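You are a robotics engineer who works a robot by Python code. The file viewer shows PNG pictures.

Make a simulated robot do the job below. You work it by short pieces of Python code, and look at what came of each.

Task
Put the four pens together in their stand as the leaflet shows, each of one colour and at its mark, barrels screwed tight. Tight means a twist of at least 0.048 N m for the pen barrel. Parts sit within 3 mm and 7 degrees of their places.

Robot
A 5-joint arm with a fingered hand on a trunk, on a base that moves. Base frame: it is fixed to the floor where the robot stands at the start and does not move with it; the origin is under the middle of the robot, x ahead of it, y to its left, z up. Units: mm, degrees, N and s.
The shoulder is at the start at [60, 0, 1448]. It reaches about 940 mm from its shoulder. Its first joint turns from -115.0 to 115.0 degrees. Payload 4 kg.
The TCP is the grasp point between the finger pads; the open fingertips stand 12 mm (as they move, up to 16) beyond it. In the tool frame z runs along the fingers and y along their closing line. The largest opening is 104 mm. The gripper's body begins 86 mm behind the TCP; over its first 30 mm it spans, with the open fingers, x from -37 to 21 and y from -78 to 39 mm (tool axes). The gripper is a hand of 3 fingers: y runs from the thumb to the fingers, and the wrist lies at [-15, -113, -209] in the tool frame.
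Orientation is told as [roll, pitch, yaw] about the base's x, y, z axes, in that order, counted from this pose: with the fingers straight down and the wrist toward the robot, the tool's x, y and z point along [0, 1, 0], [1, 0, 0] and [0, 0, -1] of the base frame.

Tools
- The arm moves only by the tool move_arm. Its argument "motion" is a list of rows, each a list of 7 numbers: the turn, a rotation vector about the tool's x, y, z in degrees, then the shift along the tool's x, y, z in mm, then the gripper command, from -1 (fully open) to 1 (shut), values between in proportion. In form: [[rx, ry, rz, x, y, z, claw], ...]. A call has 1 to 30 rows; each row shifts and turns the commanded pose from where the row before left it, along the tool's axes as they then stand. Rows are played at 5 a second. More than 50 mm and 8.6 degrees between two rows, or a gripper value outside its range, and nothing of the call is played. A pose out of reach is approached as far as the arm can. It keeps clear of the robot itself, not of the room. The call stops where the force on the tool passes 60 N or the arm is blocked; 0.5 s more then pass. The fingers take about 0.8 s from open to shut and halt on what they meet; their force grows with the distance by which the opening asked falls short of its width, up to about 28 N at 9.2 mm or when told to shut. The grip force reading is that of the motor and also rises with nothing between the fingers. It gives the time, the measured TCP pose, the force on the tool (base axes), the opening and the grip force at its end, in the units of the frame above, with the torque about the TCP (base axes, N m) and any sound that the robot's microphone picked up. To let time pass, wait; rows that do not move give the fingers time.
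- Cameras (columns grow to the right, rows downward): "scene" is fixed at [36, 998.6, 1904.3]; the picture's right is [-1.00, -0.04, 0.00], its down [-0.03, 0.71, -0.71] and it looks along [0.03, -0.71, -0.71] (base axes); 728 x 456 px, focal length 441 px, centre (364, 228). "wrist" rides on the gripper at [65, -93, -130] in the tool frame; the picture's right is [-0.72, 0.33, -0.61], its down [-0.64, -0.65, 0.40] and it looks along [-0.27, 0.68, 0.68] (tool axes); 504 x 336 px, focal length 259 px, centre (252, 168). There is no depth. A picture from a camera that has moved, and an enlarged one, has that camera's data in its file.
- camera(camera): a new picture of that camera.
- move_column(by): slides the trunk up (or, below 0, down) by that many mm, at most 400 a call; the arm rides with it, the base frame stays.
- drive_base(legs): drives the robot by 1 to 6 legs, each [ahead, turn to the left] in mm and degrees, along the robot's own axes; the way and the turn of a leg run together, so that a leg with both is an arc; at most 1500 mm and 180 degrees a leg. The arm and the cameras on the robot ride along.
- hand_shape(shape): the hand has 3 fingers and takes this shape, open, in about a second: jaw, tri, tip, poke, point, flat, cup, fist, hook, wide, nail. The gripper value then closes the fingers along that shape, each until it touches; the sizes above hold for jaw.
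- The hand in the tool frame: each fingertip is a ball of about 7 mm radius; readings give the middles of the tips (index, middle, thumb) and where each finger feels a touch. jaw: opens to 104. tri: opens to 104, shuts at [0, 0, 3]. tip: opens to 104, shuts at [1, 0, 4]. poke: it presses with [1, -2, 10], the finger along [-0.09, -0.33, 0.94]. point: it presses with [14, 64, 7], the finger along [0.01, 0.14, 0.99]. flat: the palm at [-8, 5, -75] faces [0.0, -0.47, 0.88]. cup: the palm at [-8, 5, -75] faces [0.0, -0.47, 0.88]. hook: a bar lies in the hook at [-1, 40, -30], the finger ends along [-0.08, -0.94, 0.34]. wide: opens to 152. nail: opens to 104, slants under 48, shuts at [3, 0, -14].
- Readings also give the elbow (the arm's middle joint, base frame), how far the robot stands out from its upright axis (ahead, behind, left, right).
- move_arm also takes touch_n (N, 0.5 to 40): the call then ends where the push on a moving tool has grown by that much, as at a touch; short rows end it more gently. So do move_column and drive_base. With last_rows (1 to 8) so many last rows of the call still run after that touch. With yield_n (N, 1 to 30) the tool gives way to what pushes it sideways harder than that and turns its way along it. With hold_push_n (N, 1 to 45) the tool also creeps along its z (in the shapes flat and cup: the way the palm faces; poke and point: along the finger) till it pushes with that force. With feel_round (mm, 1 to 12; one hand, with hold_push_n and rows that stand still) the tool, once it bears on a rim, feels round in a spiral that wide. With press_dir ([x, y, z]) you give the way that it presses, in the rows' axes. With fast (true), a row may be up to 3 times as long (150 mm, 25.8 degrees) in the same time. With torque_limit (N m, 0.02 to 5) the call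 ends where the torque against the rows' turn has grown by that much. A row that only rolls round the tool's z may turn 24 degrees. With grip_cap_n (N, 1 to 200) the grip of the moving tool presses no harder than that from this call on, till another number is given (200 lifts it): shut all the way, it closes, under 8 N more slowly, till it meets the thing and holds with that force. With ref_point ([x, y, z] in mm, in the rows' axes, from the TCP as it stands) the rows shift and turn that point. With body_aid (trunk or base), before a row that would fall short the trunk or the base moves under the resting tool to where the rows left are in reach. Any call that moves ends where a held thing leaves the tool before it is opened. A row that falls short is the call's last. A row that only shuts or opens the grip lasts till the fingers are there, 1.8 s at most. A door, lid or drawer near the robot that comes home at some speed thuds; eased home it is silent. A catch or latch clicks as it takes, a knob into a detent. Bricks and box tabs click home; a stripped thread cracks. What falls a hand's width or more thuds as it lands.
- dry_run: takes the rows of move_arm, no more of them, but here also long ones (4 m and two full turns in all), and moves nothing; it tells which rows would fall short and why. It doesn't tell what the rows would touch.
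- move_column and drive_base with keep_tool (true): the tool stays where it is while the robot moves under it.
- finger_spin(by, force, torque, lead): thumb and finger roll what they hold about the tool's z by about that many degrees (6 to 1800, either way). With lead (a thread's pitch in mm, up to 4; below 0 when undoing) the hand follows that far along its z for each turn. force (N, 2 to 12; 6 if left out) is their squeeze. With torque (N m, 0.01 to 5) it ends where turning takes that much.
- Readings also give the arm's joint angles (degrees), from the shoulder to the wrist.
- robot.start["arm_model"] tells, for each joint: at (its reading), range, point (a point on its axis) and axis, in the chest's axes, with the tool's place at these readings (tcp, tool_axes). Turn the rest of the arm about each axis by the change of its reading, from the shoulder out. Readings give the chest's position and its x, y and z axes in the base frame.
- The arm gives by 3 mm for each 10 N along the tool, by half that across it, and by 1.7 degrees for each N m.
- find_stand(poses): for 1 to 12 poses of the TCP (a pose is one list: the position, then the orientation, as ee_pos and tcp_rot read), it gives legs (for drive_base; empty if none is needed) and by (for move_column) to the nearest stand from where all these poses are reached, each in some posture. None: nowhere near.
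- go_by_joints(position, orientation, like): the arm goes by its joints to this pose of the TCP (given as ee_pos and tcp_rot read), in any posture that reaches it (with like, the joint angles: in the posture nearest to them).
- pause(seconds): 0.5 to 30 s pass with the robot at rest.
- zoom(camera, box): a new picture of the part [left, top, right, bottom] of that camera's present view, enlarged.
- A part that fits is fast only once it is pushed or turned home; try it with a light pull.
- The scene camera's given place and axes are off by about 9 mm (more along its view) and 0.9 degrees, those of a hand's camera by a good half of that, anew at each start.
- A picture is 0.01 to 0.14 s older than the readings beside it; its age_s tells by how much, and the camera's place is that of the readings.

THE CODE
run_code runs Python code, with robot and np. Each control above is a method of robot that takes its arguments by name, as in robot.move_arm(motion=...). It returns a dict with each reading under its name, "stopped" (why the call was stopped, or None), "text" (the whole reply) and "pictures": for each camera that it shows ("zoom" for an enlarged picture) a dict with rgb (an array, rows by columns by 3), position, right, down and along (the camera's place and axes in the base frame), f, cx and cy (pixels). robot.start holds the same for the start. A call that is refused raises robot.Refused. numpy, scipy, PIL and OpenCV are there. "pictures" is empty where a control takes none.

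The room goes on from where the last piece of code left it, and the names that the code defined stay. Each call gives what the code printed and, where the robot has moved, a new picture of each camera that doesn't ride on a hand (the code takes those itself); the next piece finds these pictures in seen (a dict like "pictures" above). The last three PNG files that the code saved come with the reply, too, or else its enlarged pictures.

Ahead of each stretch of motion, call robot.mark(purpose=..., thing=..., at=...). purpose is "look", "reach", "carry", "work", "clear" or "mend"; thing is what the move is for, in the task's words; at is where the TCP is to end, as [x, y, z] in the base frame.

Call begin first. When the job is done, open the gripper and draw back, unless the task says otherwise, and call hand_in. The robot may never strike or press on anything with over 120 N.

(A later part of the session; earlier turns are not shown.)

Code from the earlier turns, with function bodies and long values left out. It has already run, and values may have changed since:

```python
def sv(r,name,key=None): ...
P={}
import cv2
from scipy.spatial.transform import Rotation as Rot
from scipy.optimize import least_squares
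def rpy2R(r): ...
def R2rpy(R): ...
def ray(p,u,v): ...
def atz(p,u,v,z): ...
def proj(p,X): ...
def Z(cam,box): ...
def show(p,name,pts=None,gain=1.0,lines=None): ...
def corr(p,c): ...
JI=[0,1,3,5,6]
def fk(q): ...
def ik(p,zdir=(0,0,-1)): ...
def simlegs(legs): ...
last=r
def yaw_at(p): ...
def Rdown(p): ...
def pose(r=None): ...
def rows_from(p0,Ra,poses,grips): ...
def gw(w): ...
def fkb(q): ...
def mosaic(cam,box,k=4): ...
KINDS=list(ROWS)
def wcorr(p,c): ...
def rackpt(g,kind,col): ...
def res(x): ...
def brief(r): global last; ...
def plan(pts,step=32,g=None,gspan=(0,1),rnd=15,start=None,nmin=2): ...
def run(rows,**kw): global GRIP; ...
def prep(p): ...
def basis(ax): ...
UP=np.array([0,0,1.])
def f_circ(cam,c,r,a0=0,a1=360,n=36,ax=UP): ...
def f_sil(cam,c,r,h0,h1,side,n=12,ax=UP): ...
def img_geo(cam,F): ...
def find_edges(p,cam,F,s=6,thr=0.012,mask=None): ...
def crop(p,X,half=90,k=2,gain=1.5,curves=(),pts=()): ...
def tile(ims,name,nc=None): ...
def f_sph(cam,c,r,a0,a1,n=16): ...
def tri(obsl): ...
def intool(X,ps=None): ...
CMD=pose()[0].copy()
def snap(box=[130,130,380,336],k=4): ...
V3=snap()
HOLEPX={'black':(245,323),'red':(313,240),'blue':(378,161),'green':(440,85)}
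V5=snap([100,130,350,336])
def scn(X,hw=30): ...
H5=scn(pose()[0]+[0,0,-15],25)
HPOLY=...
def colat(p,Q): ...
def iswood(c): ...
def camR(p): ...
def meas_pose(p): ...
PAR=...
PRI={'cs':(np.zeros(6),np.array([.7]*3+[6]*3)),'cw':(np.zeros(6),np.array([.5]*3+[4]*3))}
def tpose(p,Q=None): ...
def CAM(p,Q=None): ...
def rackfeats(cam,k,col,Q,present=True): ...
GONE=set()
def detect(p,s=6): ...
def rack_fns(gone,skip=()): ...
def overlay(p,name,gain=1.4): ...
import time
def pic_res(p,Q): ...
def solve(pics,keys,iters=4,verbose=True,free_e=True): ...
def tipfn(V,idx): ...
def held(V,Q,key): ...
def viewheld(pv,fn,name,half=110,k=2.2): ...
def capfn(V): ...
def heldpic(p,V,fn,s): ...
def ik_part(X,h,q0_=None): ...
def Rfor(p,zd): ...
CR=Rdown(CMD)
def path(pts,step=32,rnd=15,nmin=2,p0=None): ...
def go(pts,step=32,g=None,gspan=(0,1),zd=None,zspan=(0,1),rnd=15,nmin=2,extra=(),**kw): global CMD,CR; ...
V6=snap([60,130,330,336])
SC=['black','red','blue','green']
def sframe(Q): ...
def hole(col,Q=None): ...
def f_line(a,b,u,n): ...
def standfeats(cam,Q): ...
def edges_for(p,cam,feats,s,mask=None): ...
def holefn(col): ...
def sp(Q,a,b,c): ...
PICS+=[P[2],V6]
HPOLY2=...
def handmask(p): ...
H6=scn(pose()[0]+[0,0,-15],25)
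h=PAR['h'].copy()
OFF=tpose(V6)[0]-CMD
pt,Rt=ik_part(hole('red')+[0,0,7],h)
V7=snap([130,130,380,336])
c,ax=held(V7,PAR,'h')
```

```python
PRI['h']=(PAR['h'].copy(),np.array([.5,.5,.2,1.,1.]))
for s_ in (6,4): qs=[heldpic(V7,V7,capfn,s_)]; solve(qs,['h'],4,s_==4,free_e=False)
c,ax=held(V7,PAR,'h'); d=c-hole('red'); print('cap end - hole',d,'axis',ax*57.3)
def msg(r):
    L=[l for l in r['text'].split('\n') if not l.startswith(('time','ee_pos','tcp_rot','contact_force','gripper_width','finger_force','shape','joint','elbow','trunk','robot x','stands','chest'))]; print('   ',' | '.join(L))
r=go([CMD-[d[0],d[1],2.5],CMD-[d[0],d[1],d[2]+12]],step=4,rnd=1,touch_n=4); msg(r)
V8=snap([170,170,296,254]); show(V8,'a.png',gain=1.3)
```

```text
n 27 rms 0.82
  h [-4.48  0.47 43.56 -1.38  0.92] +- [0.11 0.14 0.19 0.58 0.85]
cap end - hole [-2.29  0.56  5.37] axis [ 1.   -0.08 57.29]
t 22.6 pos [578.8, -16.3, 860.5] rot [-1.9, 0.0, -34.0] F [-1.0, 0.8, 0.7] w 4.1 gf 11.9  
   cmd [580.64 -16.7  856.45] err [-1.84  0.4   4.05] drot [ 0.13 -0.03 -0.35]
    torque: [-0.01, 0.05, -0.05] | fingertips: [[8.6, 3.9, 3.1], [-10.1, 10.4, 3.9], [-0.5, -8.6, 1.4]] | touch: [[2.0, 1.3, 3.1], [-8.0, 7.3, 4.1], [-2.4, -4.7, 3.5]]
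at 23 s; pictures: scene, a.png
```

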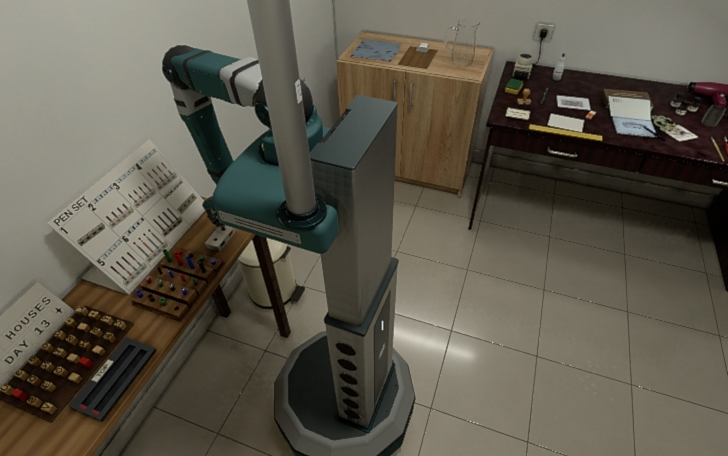

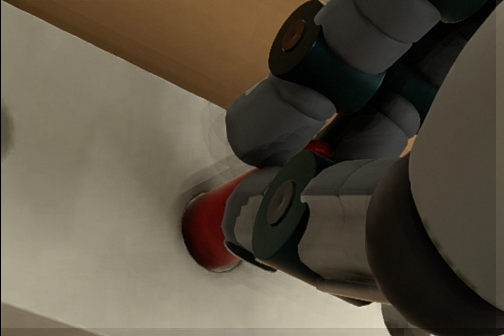

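```python
r=go([CMD+[-0.4,0.3,-22]],step=3.5,touch_n=10,grip_cap_n=16); msg(r)
```

```text
t 24.6 pos [579.7, -17.1, 849.4] rot [-1.9, -0.1, -34.0] F [-0.7, 1.7, 1.4] w 3.2 gf 15.4 STOP stopped in row 7: the force on the tool changed by as much as was asked; the commanded pose now lies on the row's line, as far along as the tool got
   cmd [579.7 -17.1 849.4] err [0. 0. 0.] drot [ 0.13 -0.13 -0.36]
    torque: [0.01, -0.01, 0.01] | fingertips: [[5.6, -4.1, 0.6], [-7.8, 9.9, 3.3], [1.1, -5.2, 2.1]] | touch: [-, [-6.1, 6.8, 3.4], [2.4, -3.5, 1.2]] | stopped in row 7: the force on the tool changed by as much as was asked; the commanded pose now lies on the row's line, as far along as the tool got
at 25 s; pictures: scene
```

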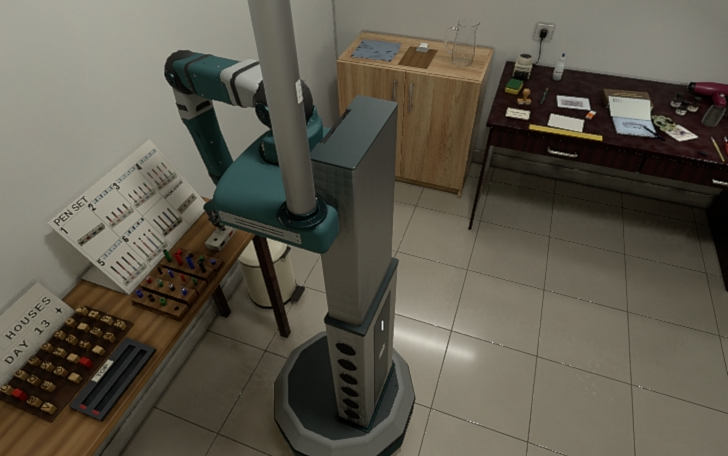

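```python
def locate(V,fns,ss=(12,6,4),verbose=False):
    V['fns']=fns; V['pts']=[]; PAR['e%d'%V['i']]=np.zeros(6)
    for s_ in ss: detect(V,s_); solve([V],[],3,verbose and s_==ss[-1])
    t,R=tpose(V); print('seen',t,'seen-cmd',t-V['cmd'],'seen-read',t-V['tcp'][0],'n',sum(len(o[1]) for o in V['obs']),'rms %.2f'%np.sqrt(np.median(pic_res(V,PAR)**2)))
V9=snap(); locate(V9,[standfeats]+[holefn(c) for c in SC if c!='red'])
H9=scn(hole('red')+[0,0,15],20); cam=CAM(H9)
show(H9,'b.png',gain=1.6,lines=[proj(cam,f_circ(cam,hole('red')+[0,0,z],6.9)[0]) for z in(0,20)])
cam=CAM(V9); tile([crop(V9,proj(cam,hole('red')+[0,0,15]),130,2.2,1.8,curves=[proj(cam,f_circ(cam,hole('red')+[0,0,z],6.9)[0]) for z in(0,20)])],'a.png')
print(intool(hole('red')+[0,0,20],tpose(V9)))
```

```text
seen [580.29 -17.71 848.45] seen-cmd [ 0.59 -0.61 -0.95] seen-read [ 0.59 -0.61 -0.95] n 128 rms 0.48
[-5.9  -0.86  1.7 ]
at 25 s; pictures: b.png, a.png
```

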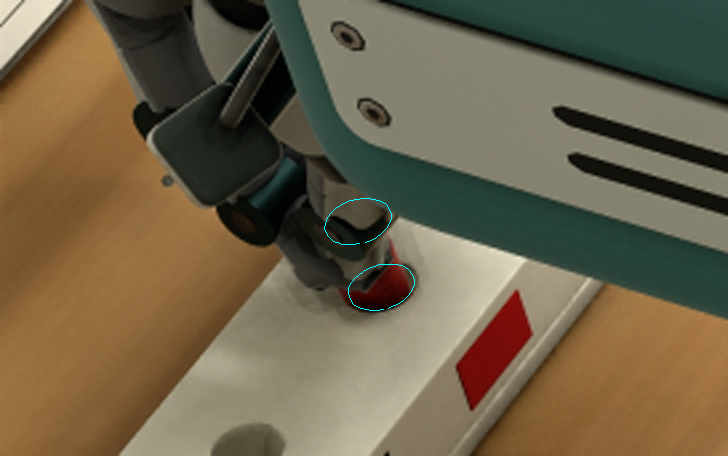

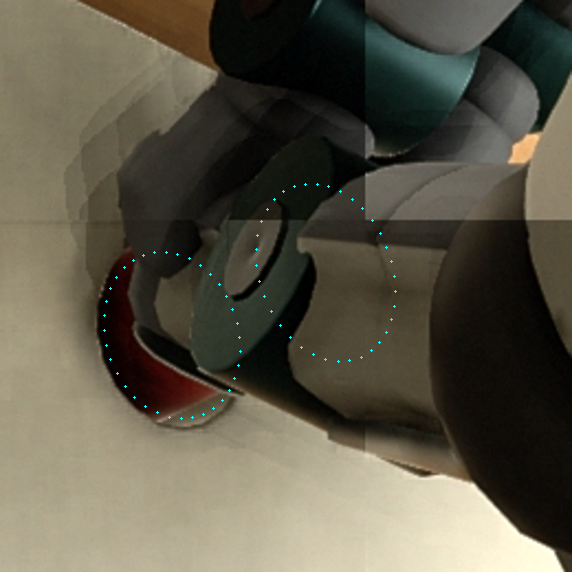

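```python
robot.mark(purpose='mend',thing='red pen cap',at=CMD.tolist())
r=run([[0,0,0,0,0,0,gw(30)]]); msg(r)
V10=snap(); locate(V10,[standfeats]+[holefn(c) for c in SC if c!='red'])
cam=CAM(V10); tile([crop(V10,proj(cam,hole('red')+[0,0,15]),130,2.2,1.8,curves=[proj(cam,f_circ(cam,hole('red')+[0,0,z],r_)[0]) for z,r_ in((0,6.9),(20,6.9),(20,4.6))])],'a.png')
```

```text
t 25.9 pos [581.6, -17.3, 848.2] rot [-1.9, 0.0, -34.0] F [-1.6, -0.2, 0.2] w 29.3 gf 0.0  
    mean force: [-0.32, 0.36, 0.32] | torque: [-0.02, -0.02, 0.03] | fingertips: [[7.7, 21.8, 4.3], [-8.9, 22.7, 4.0], [-0.6, -23.1, 2.8]]
seen [581.26 -17.9  847.85] seen-cmd [ 1.56 -0.8  -1.55] seen-read [-0.34 -0.6  -0.35] n 119 rms 0.52
at 26 s; pictures: scene, a.png
```

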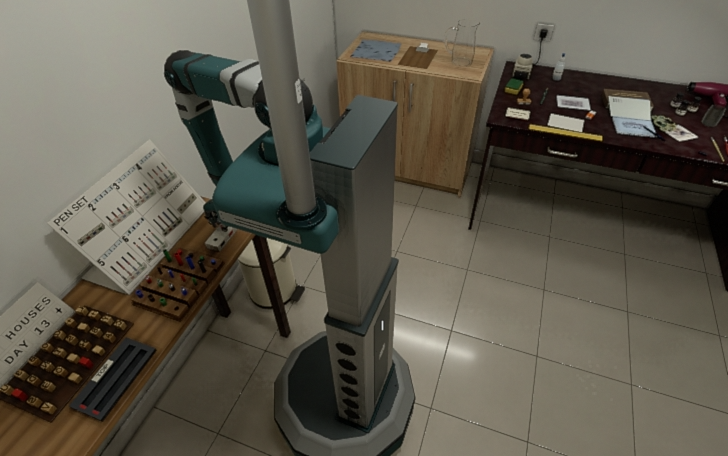

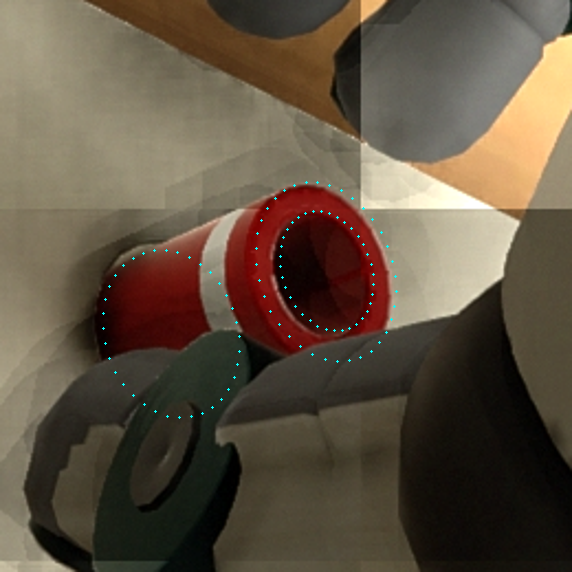

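```python
r=brief(robot.hand_shape(shape='tip')); GRIP=-1; msg(r)
V11=snap([130,90,380,296]); locate(V11,[standfeats]+[holefn(c) for c in SC if c!='red']); show(V11,'a.png',gain=1.5)
```

```text
t 26.8 pos [581.5, -17.3, 848.2] rot [-1.9, 0.0, -34.0] F [0.6, 0.7, 0.4] w 92.0 gf 0.1  
    torque: [0.01, -0.02, 0.03] | fingertips: [[-0.7, 58.5, 2.0], [-8.6, -2.6, -42.7], [-0.1, -58.2, 2.1]]
seen [581.26 -17.86 847.87] seen-cmd [ 1.56 -0.76 -1.53] seen-read [-0.24 -0.56 -0.33] n 94 rms 0.55
at 32 s; pictures: scene, a.png
```

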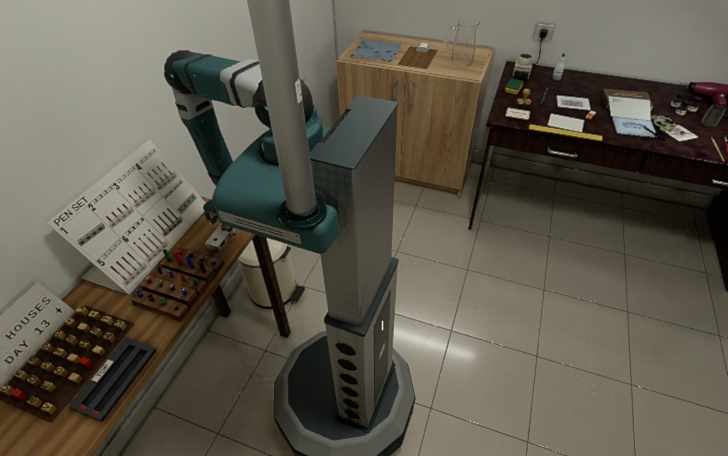

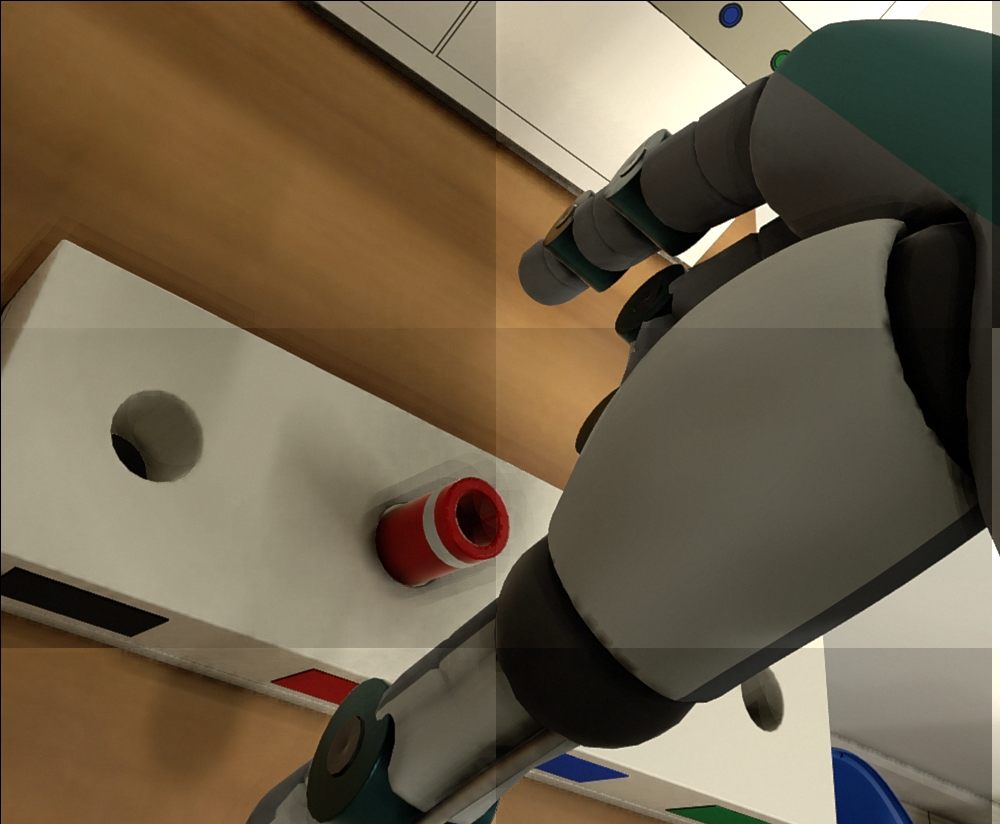

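```python
PAR['k']=np.array([0,0,19.5,22.]); PRI['k']=(PAR['k'].copy(),np.array([.2,.2,3,5]))
def capin(col):
    def fn(cam,Q):
        c=hole(col,Q)+Q['k'][:3]
        return [('in',f_circ(cam,c,Q['cap'][1],n=24)),('any',f_sil(cam,c,Q['cap'][0],-16,-7,1,5)),('any',f_sil(cam,c,Q['cap'][0],-16,-7,-1,5)),('any',f_circ(cam,hole('black',Q)-[0,0,Q['k'][3]],7.43,150,210,8))]
    return fn
for s_ in(8,4): qs=[heldpic(V11,V11,lambda V:capin('red'),s_)]; solve(qs,['k'],4,s_==4,free_e=False)
overlay(qs[0],'a.png')
ZS=PAR['St'][4]
def goal(X,h): return ik_part(np.array(X,float),np.array(list(h)+[0,0][:5-len(h)],float))
pt,Rt=goal(hole('red')+[0,0,19.5],[0.5,0,-4.5]); OFF=tpose(V11)[0]-CMD; print(pt,OFF)
robot.mark(purpose='reach',thing='red pen cap',at=pt.tolist())
r=go([pt-OFF],step=4,g=gw(22),zd=-UP,nmin=5); msg(r)
V12=snap(); locate(V12,[standfeats]+[holefn(c) for c in SC if c!='red']); print(intool(hole('red')+[0,0,19.5],tpose(V12)))
cam=CAM(V12); T=tpose(V12)[0]+V12['ft']@tpose(V12)[1].T
tile([crop(V12,proj(cam,hole('red')+[0,0,15]),150,2,1.8,curves=[proj(cam,f_sph(cam,t,7,0,360,30)[0]) for t in T])],'a.png')
```

```text
n 35 rms 0.71
  k [-0.1   0.08 19.52 21.56] +- [0.08 0.18 0.22 0.1 ]
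[575.95 -22.57 841.94] [ 1.56 -0.76 -1.53]
t 34.1 pos [573.9, -21.3, 842.0] rot [0.1, 0.1, -38.0] F [-0.3, 0.3, -0.1] w 31.9 gf 2.6  
   cmd [574.39 -21.8  843.47] err [-0.49  0.5  -1.47] drot [ 0.1  0.1 -0.3]
    torque: [-0.01, 0.01, 0.0] | fingertips: [[0.2, 21.5, 4.1], [-8.4, -3.5, -46.7], [-0.2, -26.7, 2.9]]
seen [574.37 -22.56 841.94] seen-cmd [-0.02 -0.75 -1.53] seen-read [ 0.47 -1.26 -0.06] n 74 rms 0.56
[ 1.48  1.25 -4.49]
at 34 s; pictures: scene, a.png
```

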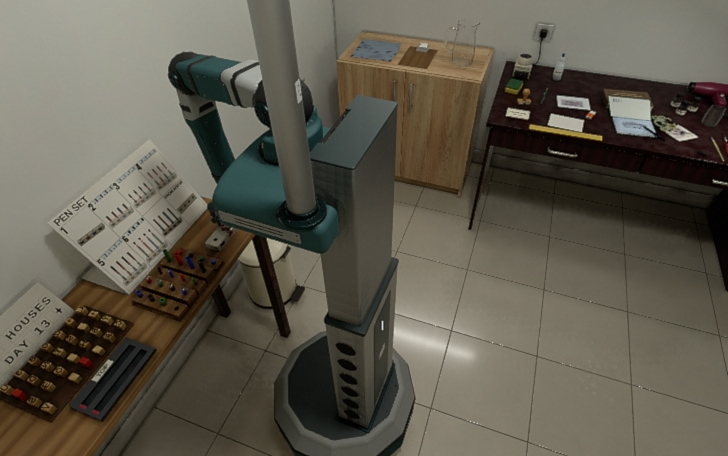

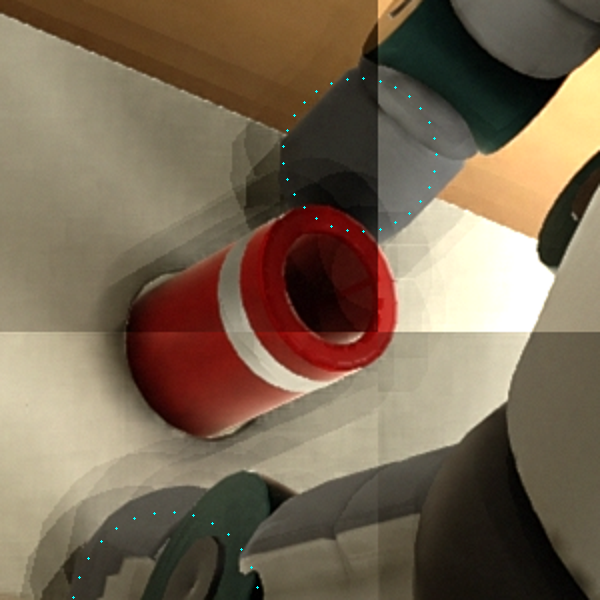

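```python
def q_of(p,R):
    def f(x):
        q=np.zeros(7); q[JI]=x; pp,RR=fkb(q); return np.r_[pp-p,Rot.from_matrix(RR.T@R).as_rotvec()*200]
    return least_squares(f,[0,90,100,-50,0]).x
robot.mark(purpose='work',thing='red pen cap',at=(CMD-[0,0,1]).tolist())
r=run([[0,0,0,0,0,0,1]],grip_cap_n=18); msg(r)
V13=snap(); locate(V13,[standfeats]+[holefn(c) for c in SC if c!='red']); print(intool(hole('red')+[0,0,19.5],tpose(V13)))
r=go([CMD+[0,0,-8]],step=1.6,touch_n=14); msg(r)
V14=snap(); locate(V14,[standfeats]+[holefn(c) for c in SC if c!='red']); print(intool(hole('red')+[0,0,19.5],tpose(V14)))
tile([crop(V,proj(CAM(V),hole('red')+[0,0,15]),120,2,1.8) for V in(V13,V14)],'a.png')
```

```text
t 35.7 pos [575.2, -23.7, 841.9] rot [-0.1, -0.1, -37.8] F [1.2, -2.7, 0.0] w 7.2 gf 18.3  
    mean force: [0.55, -1.2, 0.14] | torque: [-0.06, -0.05, 0.04] | fingertips: [[1.9, 8.0, 4.4], [-9.7, -4.0, -52.2], [-1.2, -12.0, 2.3]] | touch: [[2.3, 3.8, 4.0], -, [-0.7, -8.3, 1.4]]
seen [575.87 -23.73 841.96] seen-cmd [ 1.48 -1.92 -1.51] seen-read [ 0.67 -0.03  0.06] n 108 rms 0.51
[ 1.47 -0.63 -4.48]
t 37.6 pos [574.3, -25.7, 840.2] rot [-0.1, -0.3, -37.7] F [-0.9, -6.1, 3.4] w 7.5 gf 17.5 STOP stopped in row 7: the force on the tool changed by as much as was asked; the commanded pose now lies on the row's line, as far along as the tool got
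   cmd [574.3 -25.7 840.2] err [0. 0. 0.] drot [-0.1 -0.3  0. ]
    torque: [-0.01, 0.02, 0.0] | fingertips: [[1.4, 7.0, 4.0], [-9.5, -1.9, -58.0], [0.5, -12.7, 1.4]] | touch: [[3.2, 2.5, 3.9], -, [2.3, -8.0, 1.6]] | stopped in row 7: the force on the tool changed by as much as was asked; the commanded pose now lies on the row's line, as far along as the tool got
seen [575.75 -25.43 840.47] seen-cmd [1.45 0.27 0.27] seen-read [1.45 0.27 0.27] n 114 rms 0.51
[ 2.89 -1.54 -5.98]
at 38 s; pictures: scene, a.png
```

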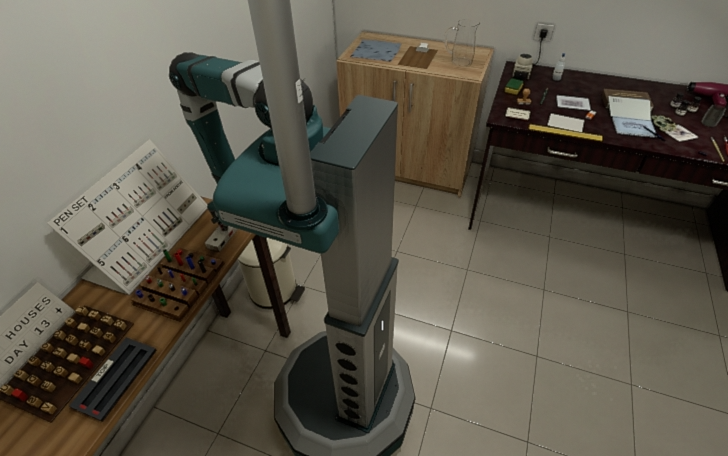

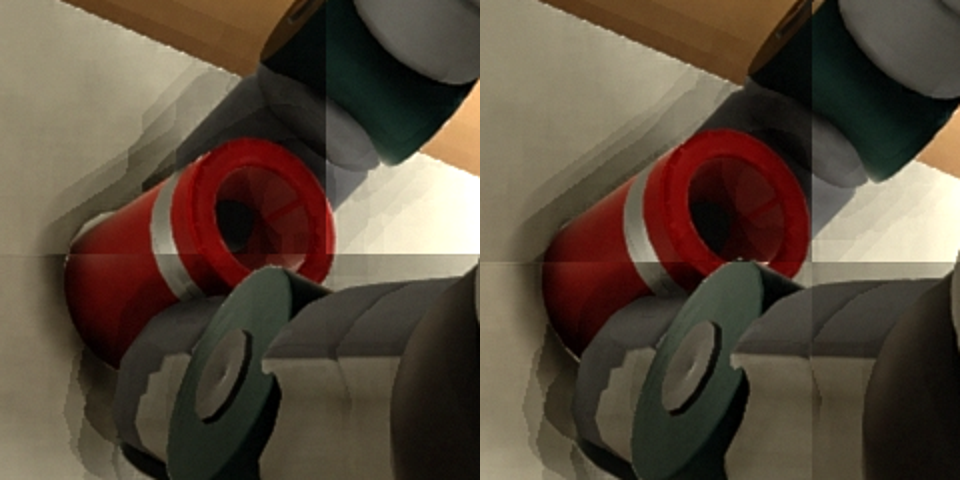

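```python
ims=[]
for V in (V12,V13,V14):
    cam=CAM(V); t,R=tpose(V); T=t+V['ft']@R.T
    ims.append(crop(V,proj(cam,hole('red')+[0,0,15]),100,2,1.8,curves=[proj(cam,f_circ(cam,hole('red')+[0,0,z],r_)[0]) for z,r_ in((0,7.43),(19.5,6.9),(19.5,4.6))]))
tile(ims,'a.png')
H14=scn(hole('red')+[0,0,15],20); cam=CAM(H14)
show(H14,'b.png',gain=1.6,lines=[proj(cam,f_circ(cam,hole('red')+[0,0,z],6.9)[0]) for z in(0,20)]+[proj(cam,f_circ(cam,hole('black'),7.43)[0])])
for V in (V7,V9,V10,V12,V13,V14): print(V['i'],R2rpy(tpose(V)[1]),PAR['e%d'%V['i']])
```

```text
6 [ -1.87  -0.04 -33.97] [-0.04 -0.12  0.05  1.21 -0.52 -0.6 ]
8 [ -1.83  -0.29 -33.93] [-0.08 -0.16 -0.01  0.64  0.21 -1.17]
9 [ -1.82  -0.18 -33.9 ] [-0.07 -0.17  0.02  0.37 -0.49 -0.8 ]
11 [  0.18  -0.03 -37.92] [-0.05 -0.1   0.05  0.78 -0.93 -0.2 ]
12 [  0.06  -0.27 -37.8 ] [-0.05 -0.15  0.02  1.31  0.18 -0.38]
13 [  0.08  -0.52 -37.86] [-0.01 -0.21 -0.1   1.25  0.37 -0.28]
at 38 s; pictures: a.png, b.png
```

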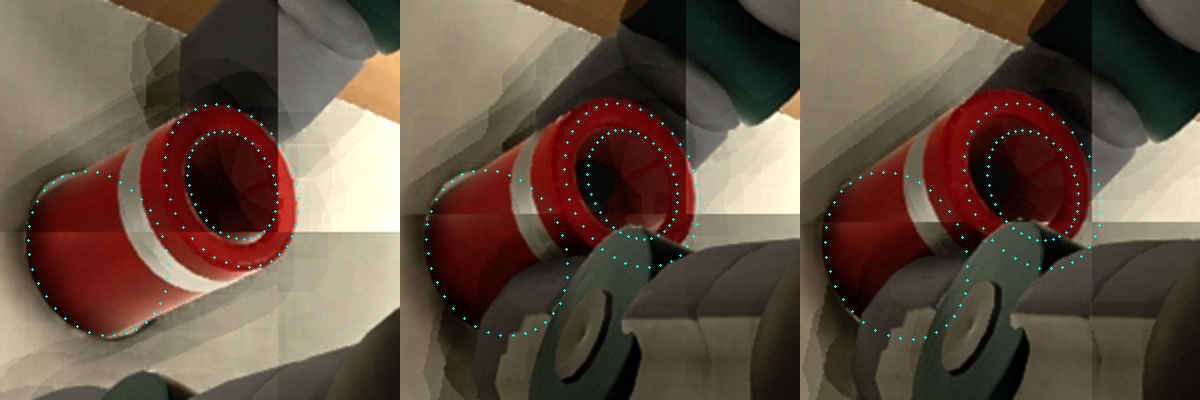

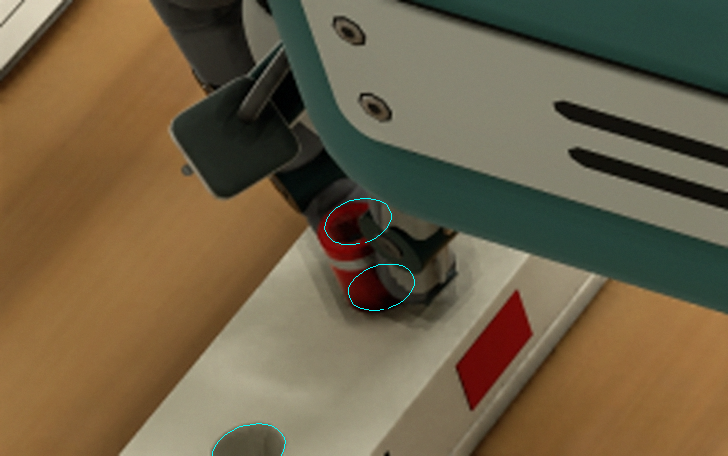

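```python
robot.mark(purpose='mend',thing='red pen cap',at=pt.tolist())
def STF(skip): return [standfeats]+[holefn(c) for c in SC if c not in skip]
pt,Rt=goal(hole('red')+[0,0,19.5],[0.8,0,-4.5]); OFF=tpose(V14)[0]-CMD
r=go([CMD+[0,0,0.01],pt-OFF],step=2,g=gw(21),gspan=(0,0.05),nmin=5); msg(r)
V15=snap(); locate(V15,STF(['red'])); print(intool(hole('red')+[0,0,19.5],tpose(V15)))
for s_ in(8,4): qs=[heldpic(V15,V15,lambda V:capin('red'),s_)]; solve(qs,['k'],4,s_==4,free_e=False)
ims=[]
for V in (V13,V14,V15):
    cam=CAM(V); t,R=tpose(V); T=t+V['ft']@R.T
    ims.append(crop(V,proj(cam,t),110,2,1.8,curves=[proj(cam,f_sph(cam,t,7,0,360,30)[0]) for t in T]))
tile(ims,'a.png')
```

```text
t 39.8 pos [573.6, -18.5, 841.2] rot [0.3, 0.1, -37.8] F [0.1, -0.1, -0.6] w 21.3 gf 0.0  
   cmd [574.32 -23.08 841.67] err [-0.72  4.58 -0.47] drot [0.3  0.1  0.05]
    torque: [0.0, 0.01, -0.04] | fingertips: [[0.2, 17.3, 4.1], [-8.5, -4.0, -48.2], [0.0, -18.3, 3.4]]
seen [574.42 -19.73 841.25] seen-cmd [ 0.1   3.34 -0.41] seen-read [ 0.82 -1.23  0.05] n 81 rms 0.54
[-0.76  2.95 -5.19]
n 28 rms 0.74
  k [-0.4  -0.01 20.27 21.55] +- [0.08 0.18 0.22 0.11]
at 40 s; pictures: scene, a.png
```

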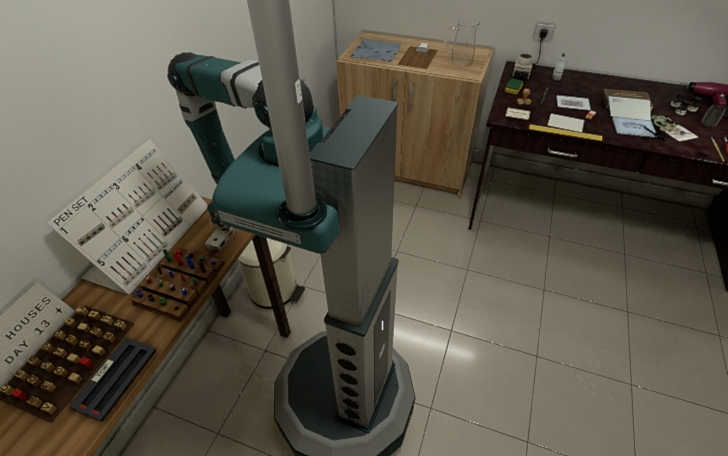

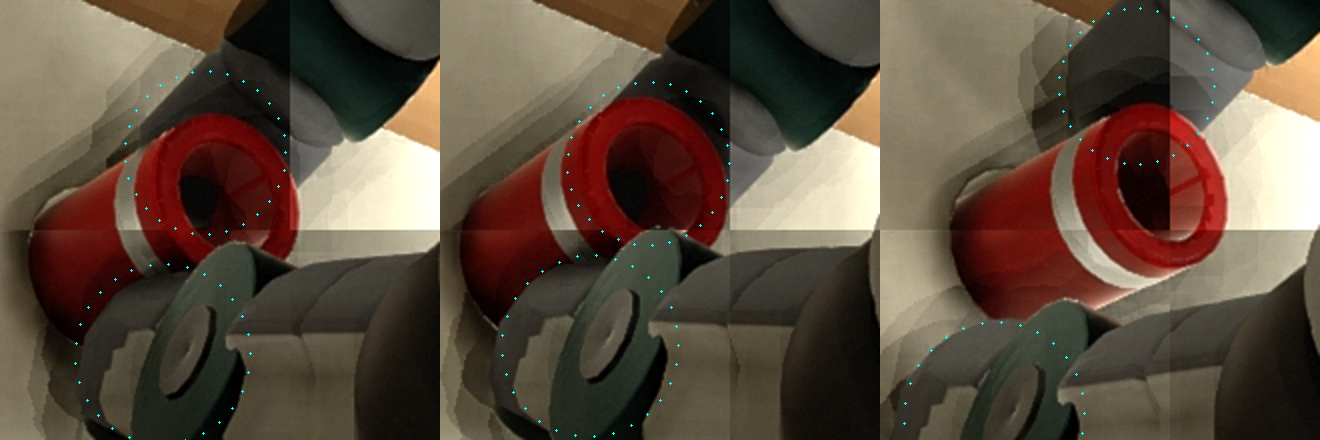

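```python
PICS+=[V7,V9,V10,V11,V12,V15]
t0=time.time(); solve(PICS,['cs','cw','G','St','Sd'],3,2); print(time.time()-t0)
for V in (V13,V14): solve([V],[],3,False)
for V in (V12,V13,V14,V15): print(intool(hole('red')+[0,0,19.5],tpose(V)))
print(intool(rackpt(PAR['G'],'cap','red'),tpose(V3)))
```

```text
n 2487 rms 0.42
  cs [ 0.82 -1.    0.18 -0.35  3.83 -0.83] +- [0.04 0.04 0.09 1.51 1.13 1.11]
  cw [-0.22 -0.06  0.28 -2.8  -4.8  -0.73] +- [0.05 0.04 0.09 0.48 0.63 0.89]
  G [631.84 296.74 -18.    43.04  47.04 846.09 868.   851.63 879.14 827.81] +- [0.55 0.65 0.09 0.04 0.03 0.91 0.9  0.9  0.9  0.9 ]
  St [591.1   25.83 -18.05  50.01 827.54   7.52] +- [0.51 0.69 0.09 0.06 0.92 0.01]
  Sd [25.16 24.89 24.78 12.18  3.56 18.32] +- [0.04 0.04 0.38 0.03 0.07 0.07]
  e0 [ 0.    0.03 -0.01  0.27  0.81  0.74] +- [0.05 0.05 0.04 0.34 0.35 0.29]
  e1 [-0.   -0.   -0.03 -0.37  0.31  0.1 ] +- [0.05 0.07 0.04 0.35 0.37 0.32]
  e2 [-0.02  0.06 -0.01 -0.1   0.08  0.58] +- [0.06 0.06 0.04 0.36 0.38 0.34]
  e3 [-0.03  0.04 -0.01 -0.07  0.08  0.62] +- [0.06 0.06 0.04 0.36 0.38 0.34]
  e4 [ 0.05  0.06  0.03 -0.73 -1.17 -0.18] +- [0.05 0.05 0.04 0.32 0.32 0.29]
  e5 [ 0.01  0.04  0.01 -0.48  0.24 -0.3 ] +- [0.04 0.05 0.03 0.27 0.27 0.28]
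  e6 [-0.05 -0.03  0.03  0.61 -0.26 -0.31] +- [0.06 0.08 0.04 0.34 0.29 0.3 ]
  e8 [-0.04 -0.03 -0.02  0.03  0.45 -0.82] +- [0.06 0.08 0.04 0.33 0.29 0.29]
  e9 [-0.04 -0.05  0.01 -0.25 -0.26 -0.47] +- [0.06 0.08 0.04 0.33 0.29 0.29]
  e10 [-0.02 -0.03 -0.   -0.21 -0.24 -0.47] +- [0.06 0.08 0.04 0.33 0.29 0.29]
  e11 [-0.02 -0.02  0.04  0.13 -0.69  0.14] +- [0.08 0.08 0.04 0.34 0.3  0.3 ]
  e14 [ 0.02 -0.04 -0.02  0.44 -0.02  0.4 ] +- [0.07 0.08 0.04 0.34 0.3  0.3 ]
10.70897650718689
[ 1.64  1.11 -4.76]
[ 1.63 -0.76 -4.72]
[ 3.05 -1.68 -6.23]
[-0.61  2.81 -5.45]
[-4.28  3.51  1.78]
at 40 s; pictures: none, as the robot has not moved
```

```python
CMD=np.array([574.4,-19.2,841.67])
def go(pts,step=32,g=None,gspan=(0,1),zd=None,zspan=(0,1),rnd=15,nmin=2,extra=(),**kw):
    global CMD,CR
    PP,s=path(pts,step,rnd,nmin); z0=CR[:,2]; z1=z0 if zd is None else np.array(zd,float)
    ramp=lambda sp:np.clip((s-sp[0])/(sp[1]-sp[0]),0,1)
    gs=GRIP+((GRIP if g is None else g)-GRIP)*ramp(gspan); poses=[]
    for p,v in zip(PP,ramp(zspan)):
        z=z0+(z1-z0)*v; poses.append((p,Rfor(p,z/np.linalg.norm(z))))
    r=run(rows_from(CMD,CR,poses,gs)+[[float(x) for x in e] for e in extra],**kw)
    a=poses[-2][0] if len(poses)>1 else CMD
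    CMD,CR=poses[-1]
    if r['stopped']:
        d=CMD-a; d/=np.linalg.norm(d); CMD=CMD+d*((pose()[0]-CMD)@d)
    print('   cmd',CMD,'err',pose()[0]-CMD,'drot',np.array(r['tcp_rot'])-R2rpy(CR)); return r
r=go([CMD+CR@[-0.3,2.4,0]],step=2,nmin=2,extra=[[0,0,0,0,0,0,1]],grip_cap_n=6); msg(r)
V16=snap(); locate(V16,STF(['red'])); print(intool(hole('red')+[0,0,19.5],tpose(V16)))
ims=[]
for V in (V16,):
    cam=CAM(V); t,R=tpose(V); T=t+V['ft']@R.T
    ims.append(crop(V,proj(cam,t),110,2,1.8,curves=[proj(cam,f_sph(cam,t,7,0,360,30)[0]) for t in T]+[proj(cam,f_circ(cam,hole('red')+[0,0,19.5],r_)[0]) for r_ in (6.9,4.6)]))
tile(ims,'a.png')
```

```text
t 41.6 pos [576.0, -20.5, 843.0] rot [0.3, 0.1, -37.9] F [0.1, -0.4, 0.0] w 9.2 gf 5.4  
   cmd [576.11 -20.91 841.67] err [-0.11  0.41  1.33] drot [ 0.3   0.1  -0.44]
    torque: [-0.04, 0.01, 0.0] | fingertips: [[0.6, 11.2, 4.3], [-8.4, -3.5, -52.0], [-0.2, -13.0, 3.2]] | touch: [[-0.7, 6.6, 4.0], -, [1.3, -7.4, 2.6]]
seen [575.53 -21.15 841.49] seen-cmd [-0.58 -0.24 -0.18] seen-read [-0.47 -0.65 -1.51] n 116 rms 0.20
[-0.37  0.4  -5.55]
at 42 s; pictures: scene, a.png
```

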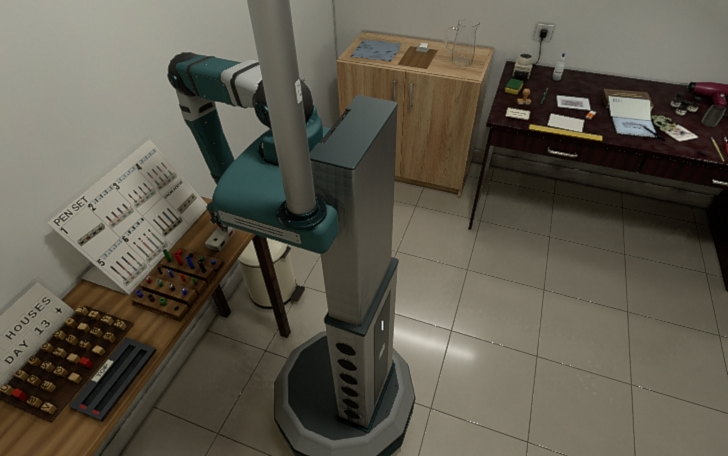

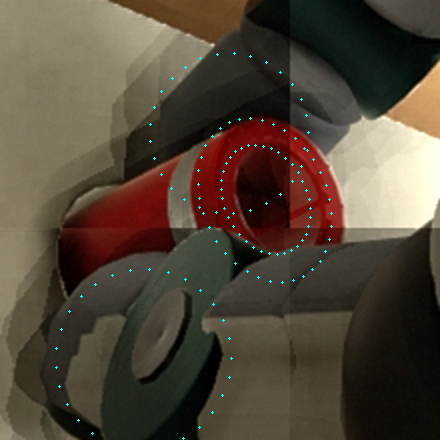

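```python
robot.mark(purpose='work',thing='red pen cap',at=(CMD+[0,0,4]).tolist())
r=go([CMD+[0,0,4]],step=1.4,touch_n=2.5); msg(r)
V17=snap(); locate(V17,STF(['red'])); print(intool(hole('red')+[0,0,19.5],tpose(V17)))
ims=[]
for V in (V16,V17):
    cam=CAM(V); t,R=tpose(V); T=t+V['ft']@R.T
    ims.append(crop(V,proj(cam,t),110,2,1.8,curves=[proj(cam,f_circ(cam,hole('red')+[0,0,19.5],r_)[0]) for r_ in (6.9,4.6)]))
tile(ims,'a.png')
```

```text
t 42.7 pos [575.2, -20.6, 845.5] rot [0.3, 0.1, -37.9] F [0.0, -0.8, 0.1] w 9.0 gf 6.3  
   cmd [576.11 -20.91 845.67] err [-0.91  0.31 -0.17] drot [ 0.3   0.1  -0.44]
    torque: [-0.01, -0.01, -0.03] | fingertips: [[0.6, 11.2, 4.3], [-7.2, -2.5, -59.9], [-0.2, -13.0, 3.2]] | touch: [[0.1, 6.6, 4.4], -, [0.6, -6.9, 2.4]]
seen [575.44 -20.99 845.22] seen-cmd [-0.67 -0.08 -0.45] seen-read [ 0.24 -0.39 -0.28] n 113 rms 0.17
[-0.47  0.57 -1.82]
at 43 s; pictures: scene, a.png
```

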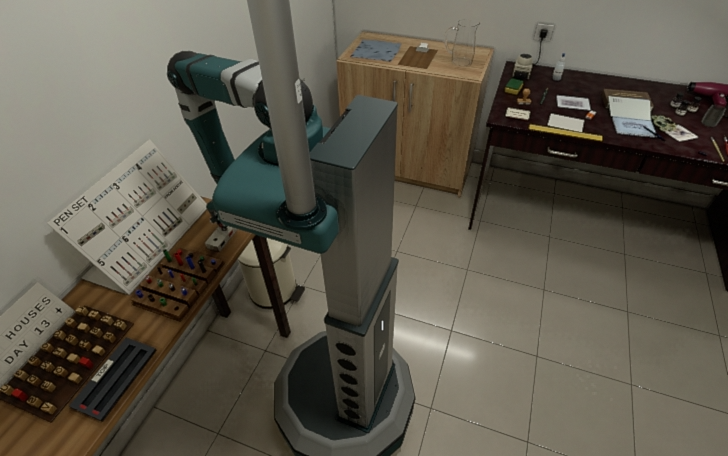

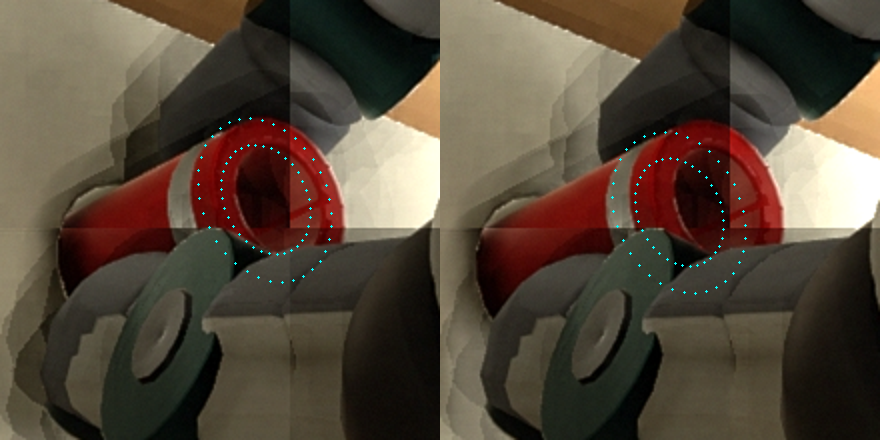

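```python
robot.mark(purpose='mend',thing='red pen cap',at=(CMD+[0,0,20]).tolist())
r=go([CMD+[0,0,20]],step=8,grip_cap_n=8); msg(r)
V18=snap(); locate(V18,STF(['red']))
def capfn2(V):
    def fn(cam,Q):
        c,ax=held(V,Q,'h'); r=Q['cap'][0]
        return [('any',f_sil(cam,c,r,5,14,1,6,ax)),('any',f_sil(cam,c,r,5,38,-1,16,ax)),('any',f_circ(cam,c,Q['tp'][0],-55,55,10,ax)),('any',f_circ(cam,c+ax*Q['Lc'][0],Q['cap'][1],-150,0,12,ax))]
    return fn
PAR['Lc']=np.array([41.5]); PRI['Lc']=(np.array([41.5]),np.array([1.]))
PAR['h']=np.array([-0.5,0,34.5,0,0.]); PRI['h']=(PAR['h'].copy(),np.array([1,1,2,2,2.]))
H18=scn(hole('red')+[0,0,15],20)
for s_ in (10,6,4): qs=[heldpic(V18,V18,capfn2,s_)]; solve(qs,['h','Lc'],4,s_==4,free_e=False)
viewheld([(V18,V18),(H18,V18)],capfn2,'a.png',130,2)
c,ax=held(V18,PAR,'h'); d=c-hole('red'); print('cap end - hole',d,'axis',ax*57.3)
```

```text
t 44.0 pos [576.1, -20.9, 864.8] rot [0.3, 0.1, -37.9] F [-0.8, -0.7, 1.0] w 9.8 gf 7.3  
   cmd [576.11 -20.91 865.67] err [-0.01  0.01 -0.87] drot [ 0.3   0.1  -0.44]
    torque: [0.02, 0.0, -0.01] | fingertips: [[0.6, 11.2, 4.3], [-7.2, -2.5, -59.9], [-0.3, -11.1, 3.2]] | touch: [[-0.2, 7.1, 3.7], -, [0.5, -7.5, 3.9]]
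seen [575.64 -21.09 864.84] seen-cmd [-0.47 -0.18 -0.83] seen-read [-0.46 -0.19  0.04] n 111 rms 0.22
n 35 rms 0.62
  h [-0.69  1.03 32.85  0.22 -0.68] +- [0.34 0.58 1.   0.4  0.71]
  Lc [39.95] +- [0.63]
cap end - hole [ 0.54 -0.41  4.44] axis [-0.62  0.33 57.3 ]
at 44 s; pictures: scene, a.png
```

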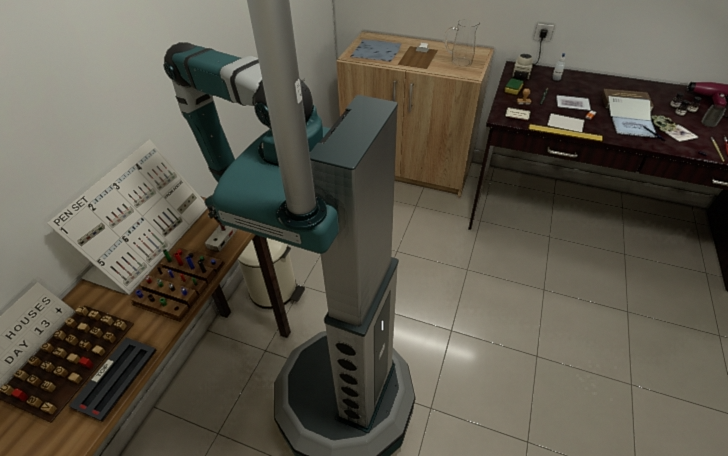

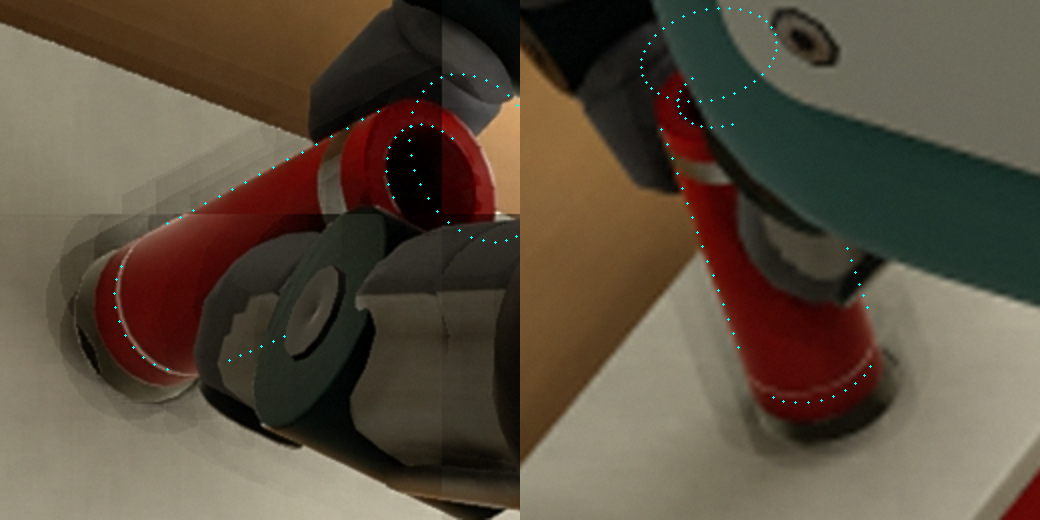

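```python
def capfn2(V):
    def fn(cam,Q):
        c,ax=held(V,Q,'h'); r=Q['cap'][0]
        return [('any',f_sil(cam,c,r,4.5,6,1,2,ax)),('any',f_sil(cam,c,r,5,40,-1,16,ax)),('any',f_circ(cam,c,Q['tp'][0],-55,55,10,ax)),('any',f_circ(cam,c+ax*Q['Lc'][0],Q['cap'][1],-150,0,12,ax))]
    return fn
PAR['Lc']=np.array([43.]); PRI['Lc']=(np.array([43.]),np.array([2.]))
PAR['h']=np.array([-0.5,0.5,36.5,0,0.]); PRI['h']=(PAR['h'].copy(),np.array([1,1,2,2,2.]))
for s_ in (5,4,3): qs=[heldpic(V18,V18,capfn2,s_)]; solve(qs,['h','Lc'],4,s_==3,free_e=False)
viewheld([(V18,V18),(H18,V18)],capfn2,'a.png',130,2)
c,ax=held(V18,PAR,'h'); d=c-hole('red'); print('cap end - hole',d,'axis',ax*57.3,PAR['tp'])
```

```text
n 33 rms 0.58
  h [-0.6   0.84 36.28 -0.36  0.44] +- [0.37 0.6  1.06 0.45 0.8 ]
  Lc [42.6] +- [0.74]
cap end - hole [ 0.46 -0.21  1.02] axis [-0.09 -0.81 57.29] [6.32]
at 44 s; pictures: a.png
```

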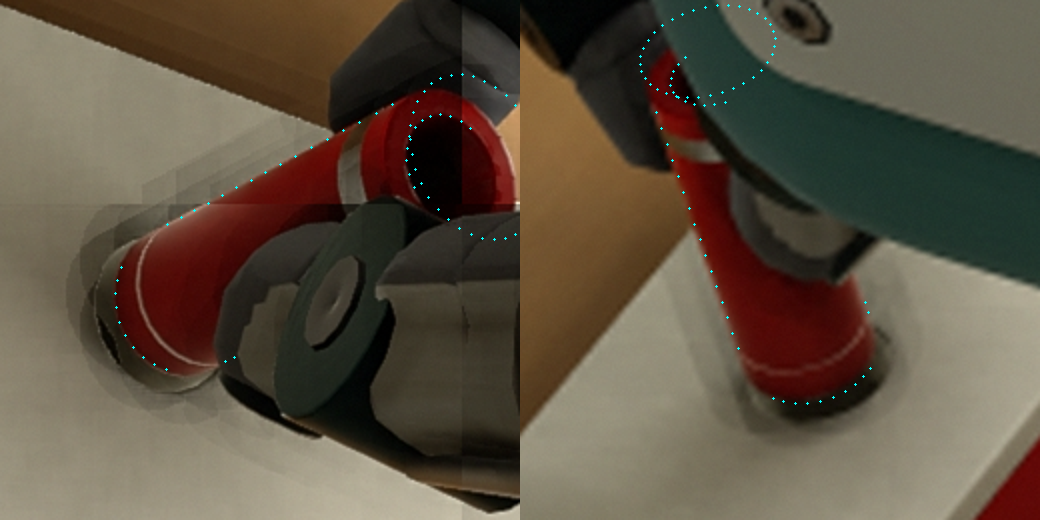

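```python
robot.mark(purpose='work',thing='red pen cap',at=(CMD-[0,0,23]).tolist())
r=go([CMD+[-0.3,0.1,-18]],step=6,touch_n=5); msg(r)
r=go([CMD+[0,0,-12]],step=2,touch_n=10,grip_cap_n=11); msg(r)
V19=snap(); locate(V19,STF(['red'])); print(intool(hole('red')+[0,0,19.5],tpose(V19)))
ims=[]
for V in (V16,V19):
    cam=CAM(V); t,R=tpose(V); T=t+V['ft']@R.T
    ims.append(crop(V,proj(cam,t),110,2,1.8,curves=[proj(cam,f_circ(cam,hole('red')+[0,0,19.5],r_)[0]) for r_ in (6.9,4.6)]))
tile(ims,'a.png')
```

```text
t 45.3 pos [573.7, -19.2, 847.3] rot [0.3, 0.1, -37.8] F [0.4, 1.3, 0.4] w 9.8 gf 8.0  
   cmd [575.81 -20.81 847.67] err [-2.11  1.61 -0.37] drot [ 0.3   0.1  -0.33]
    torque: [-0.04, -0.01, 0.02] | fingertips: [[0.6, 11.2, 4.3], [-7.2, -2.5, -59.9], [-0.3, -11.1, 3.2]] | touch: [[-0.7, 7.2, 3.8], -, [0.5, -6.9, 2.8]]
t 47.7 pos [575.4, -20.6, 840.8] rot [0.3, 0.0, -37.9] F [0.1, 0.1, 1.4] w 7.8 gf 10.8 STOP stopped in row 9: the force on the tool changed by as much as was asked; the commanded pose now lies on the row's line, as far along as the tool got
   cmd [575.81 -20.81 840.8 ] err [-0.41  0.21  0.  ] drot [ 0.3  -0.   -0.43]
    torque: [0.0, 0.0, 0.02] | fingertips: [[0.6, 11.2, 4.3], [-7.2, -2.5, -59.9], [-0.3, -11.1, 3.2]] | touch: [[-0.3, 6.8, 4.4], -, [1.6, -6.9, 2.8]] | stopped in row 9: the force on the tool changed by as much as was asked; the commanded pose now lies on the row's line, as far along as the tool got
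seen [575.97 -21.37 840.73] seen-cmd [ 0.16 -0.57 -0.07] seen-read [ 0.57 -0.77 -0.07] n 117 rms 0.20
[-0.45 -0.07 -6.31]
at 48 s; pictures: scene, a.png
```

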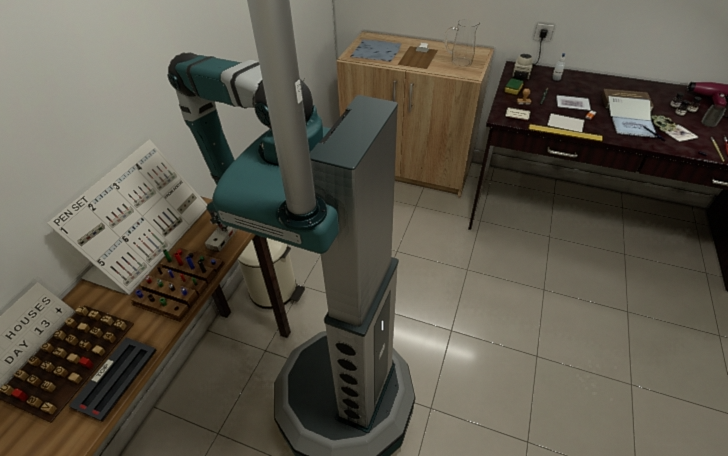

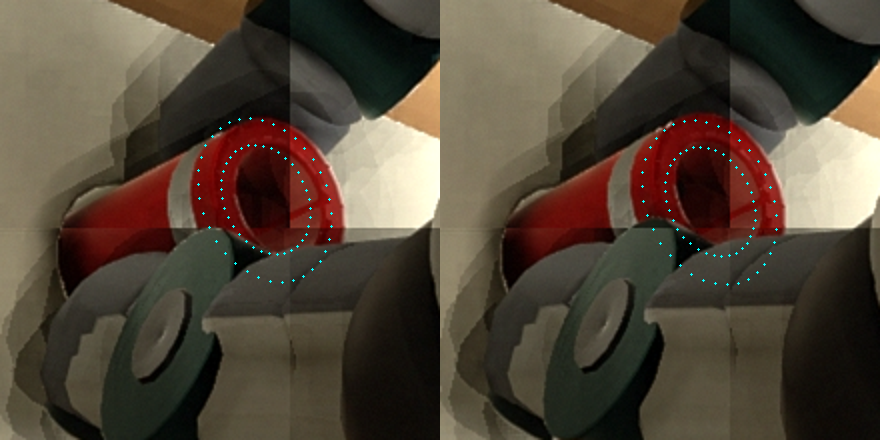

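```python
r=go([CMD+[0,0,3.5]],step=1.4,touch_n=2.5); msg(r)
V20=snap(); locate(V20,STF(['red'])); print(intool(hole('red')+[0,0,19.5],tpose(V20)))
ims=[]
for V in (V19,V20):
    cam=CAM(V); t,R=tpose(V); T=t+V['ft']@R.T
    ims.append(crop(V,proj(cam,t),110,2,1.8,curves=[proj(cam,f_circ(cam,hole('red')+[0,0,19.5],r_)[0]) for r_ in (6.9,4.6)]))
tile(ims,'a.png')
```

```text
t 48.7 pos [575.5, -19.9, 843.8] rot [0.1, 0.0, -37.5] F [2.0, 0.1, 0.4] w 7.6 gf 10.5  
   cmd [575.81 -20.81 844.3 ] err [-0.31  0.91 -0.5 ] drot [ 0.1  -0.   -0.03]
    torque: [-0.02, 0.0, 0.04] | fingertips: [[0.6, 11.2, 4.3], [-7.2, -2.5, -59.9], [-0.3, -11.1, 3.2]] | touch: [[-0.3, 7.7, 3.7], -, [0.8, -7.2, 3.1]]
seen [575.72 -20.69 843.53] seen-cmd [-0.09  0.12 -0.77] seen-read [ 0.22 -0.79 -0.27] n 114 rms 0.17
[-0.88  0.54 -3.51]
at 49 s; pictures: scene, a.png
```

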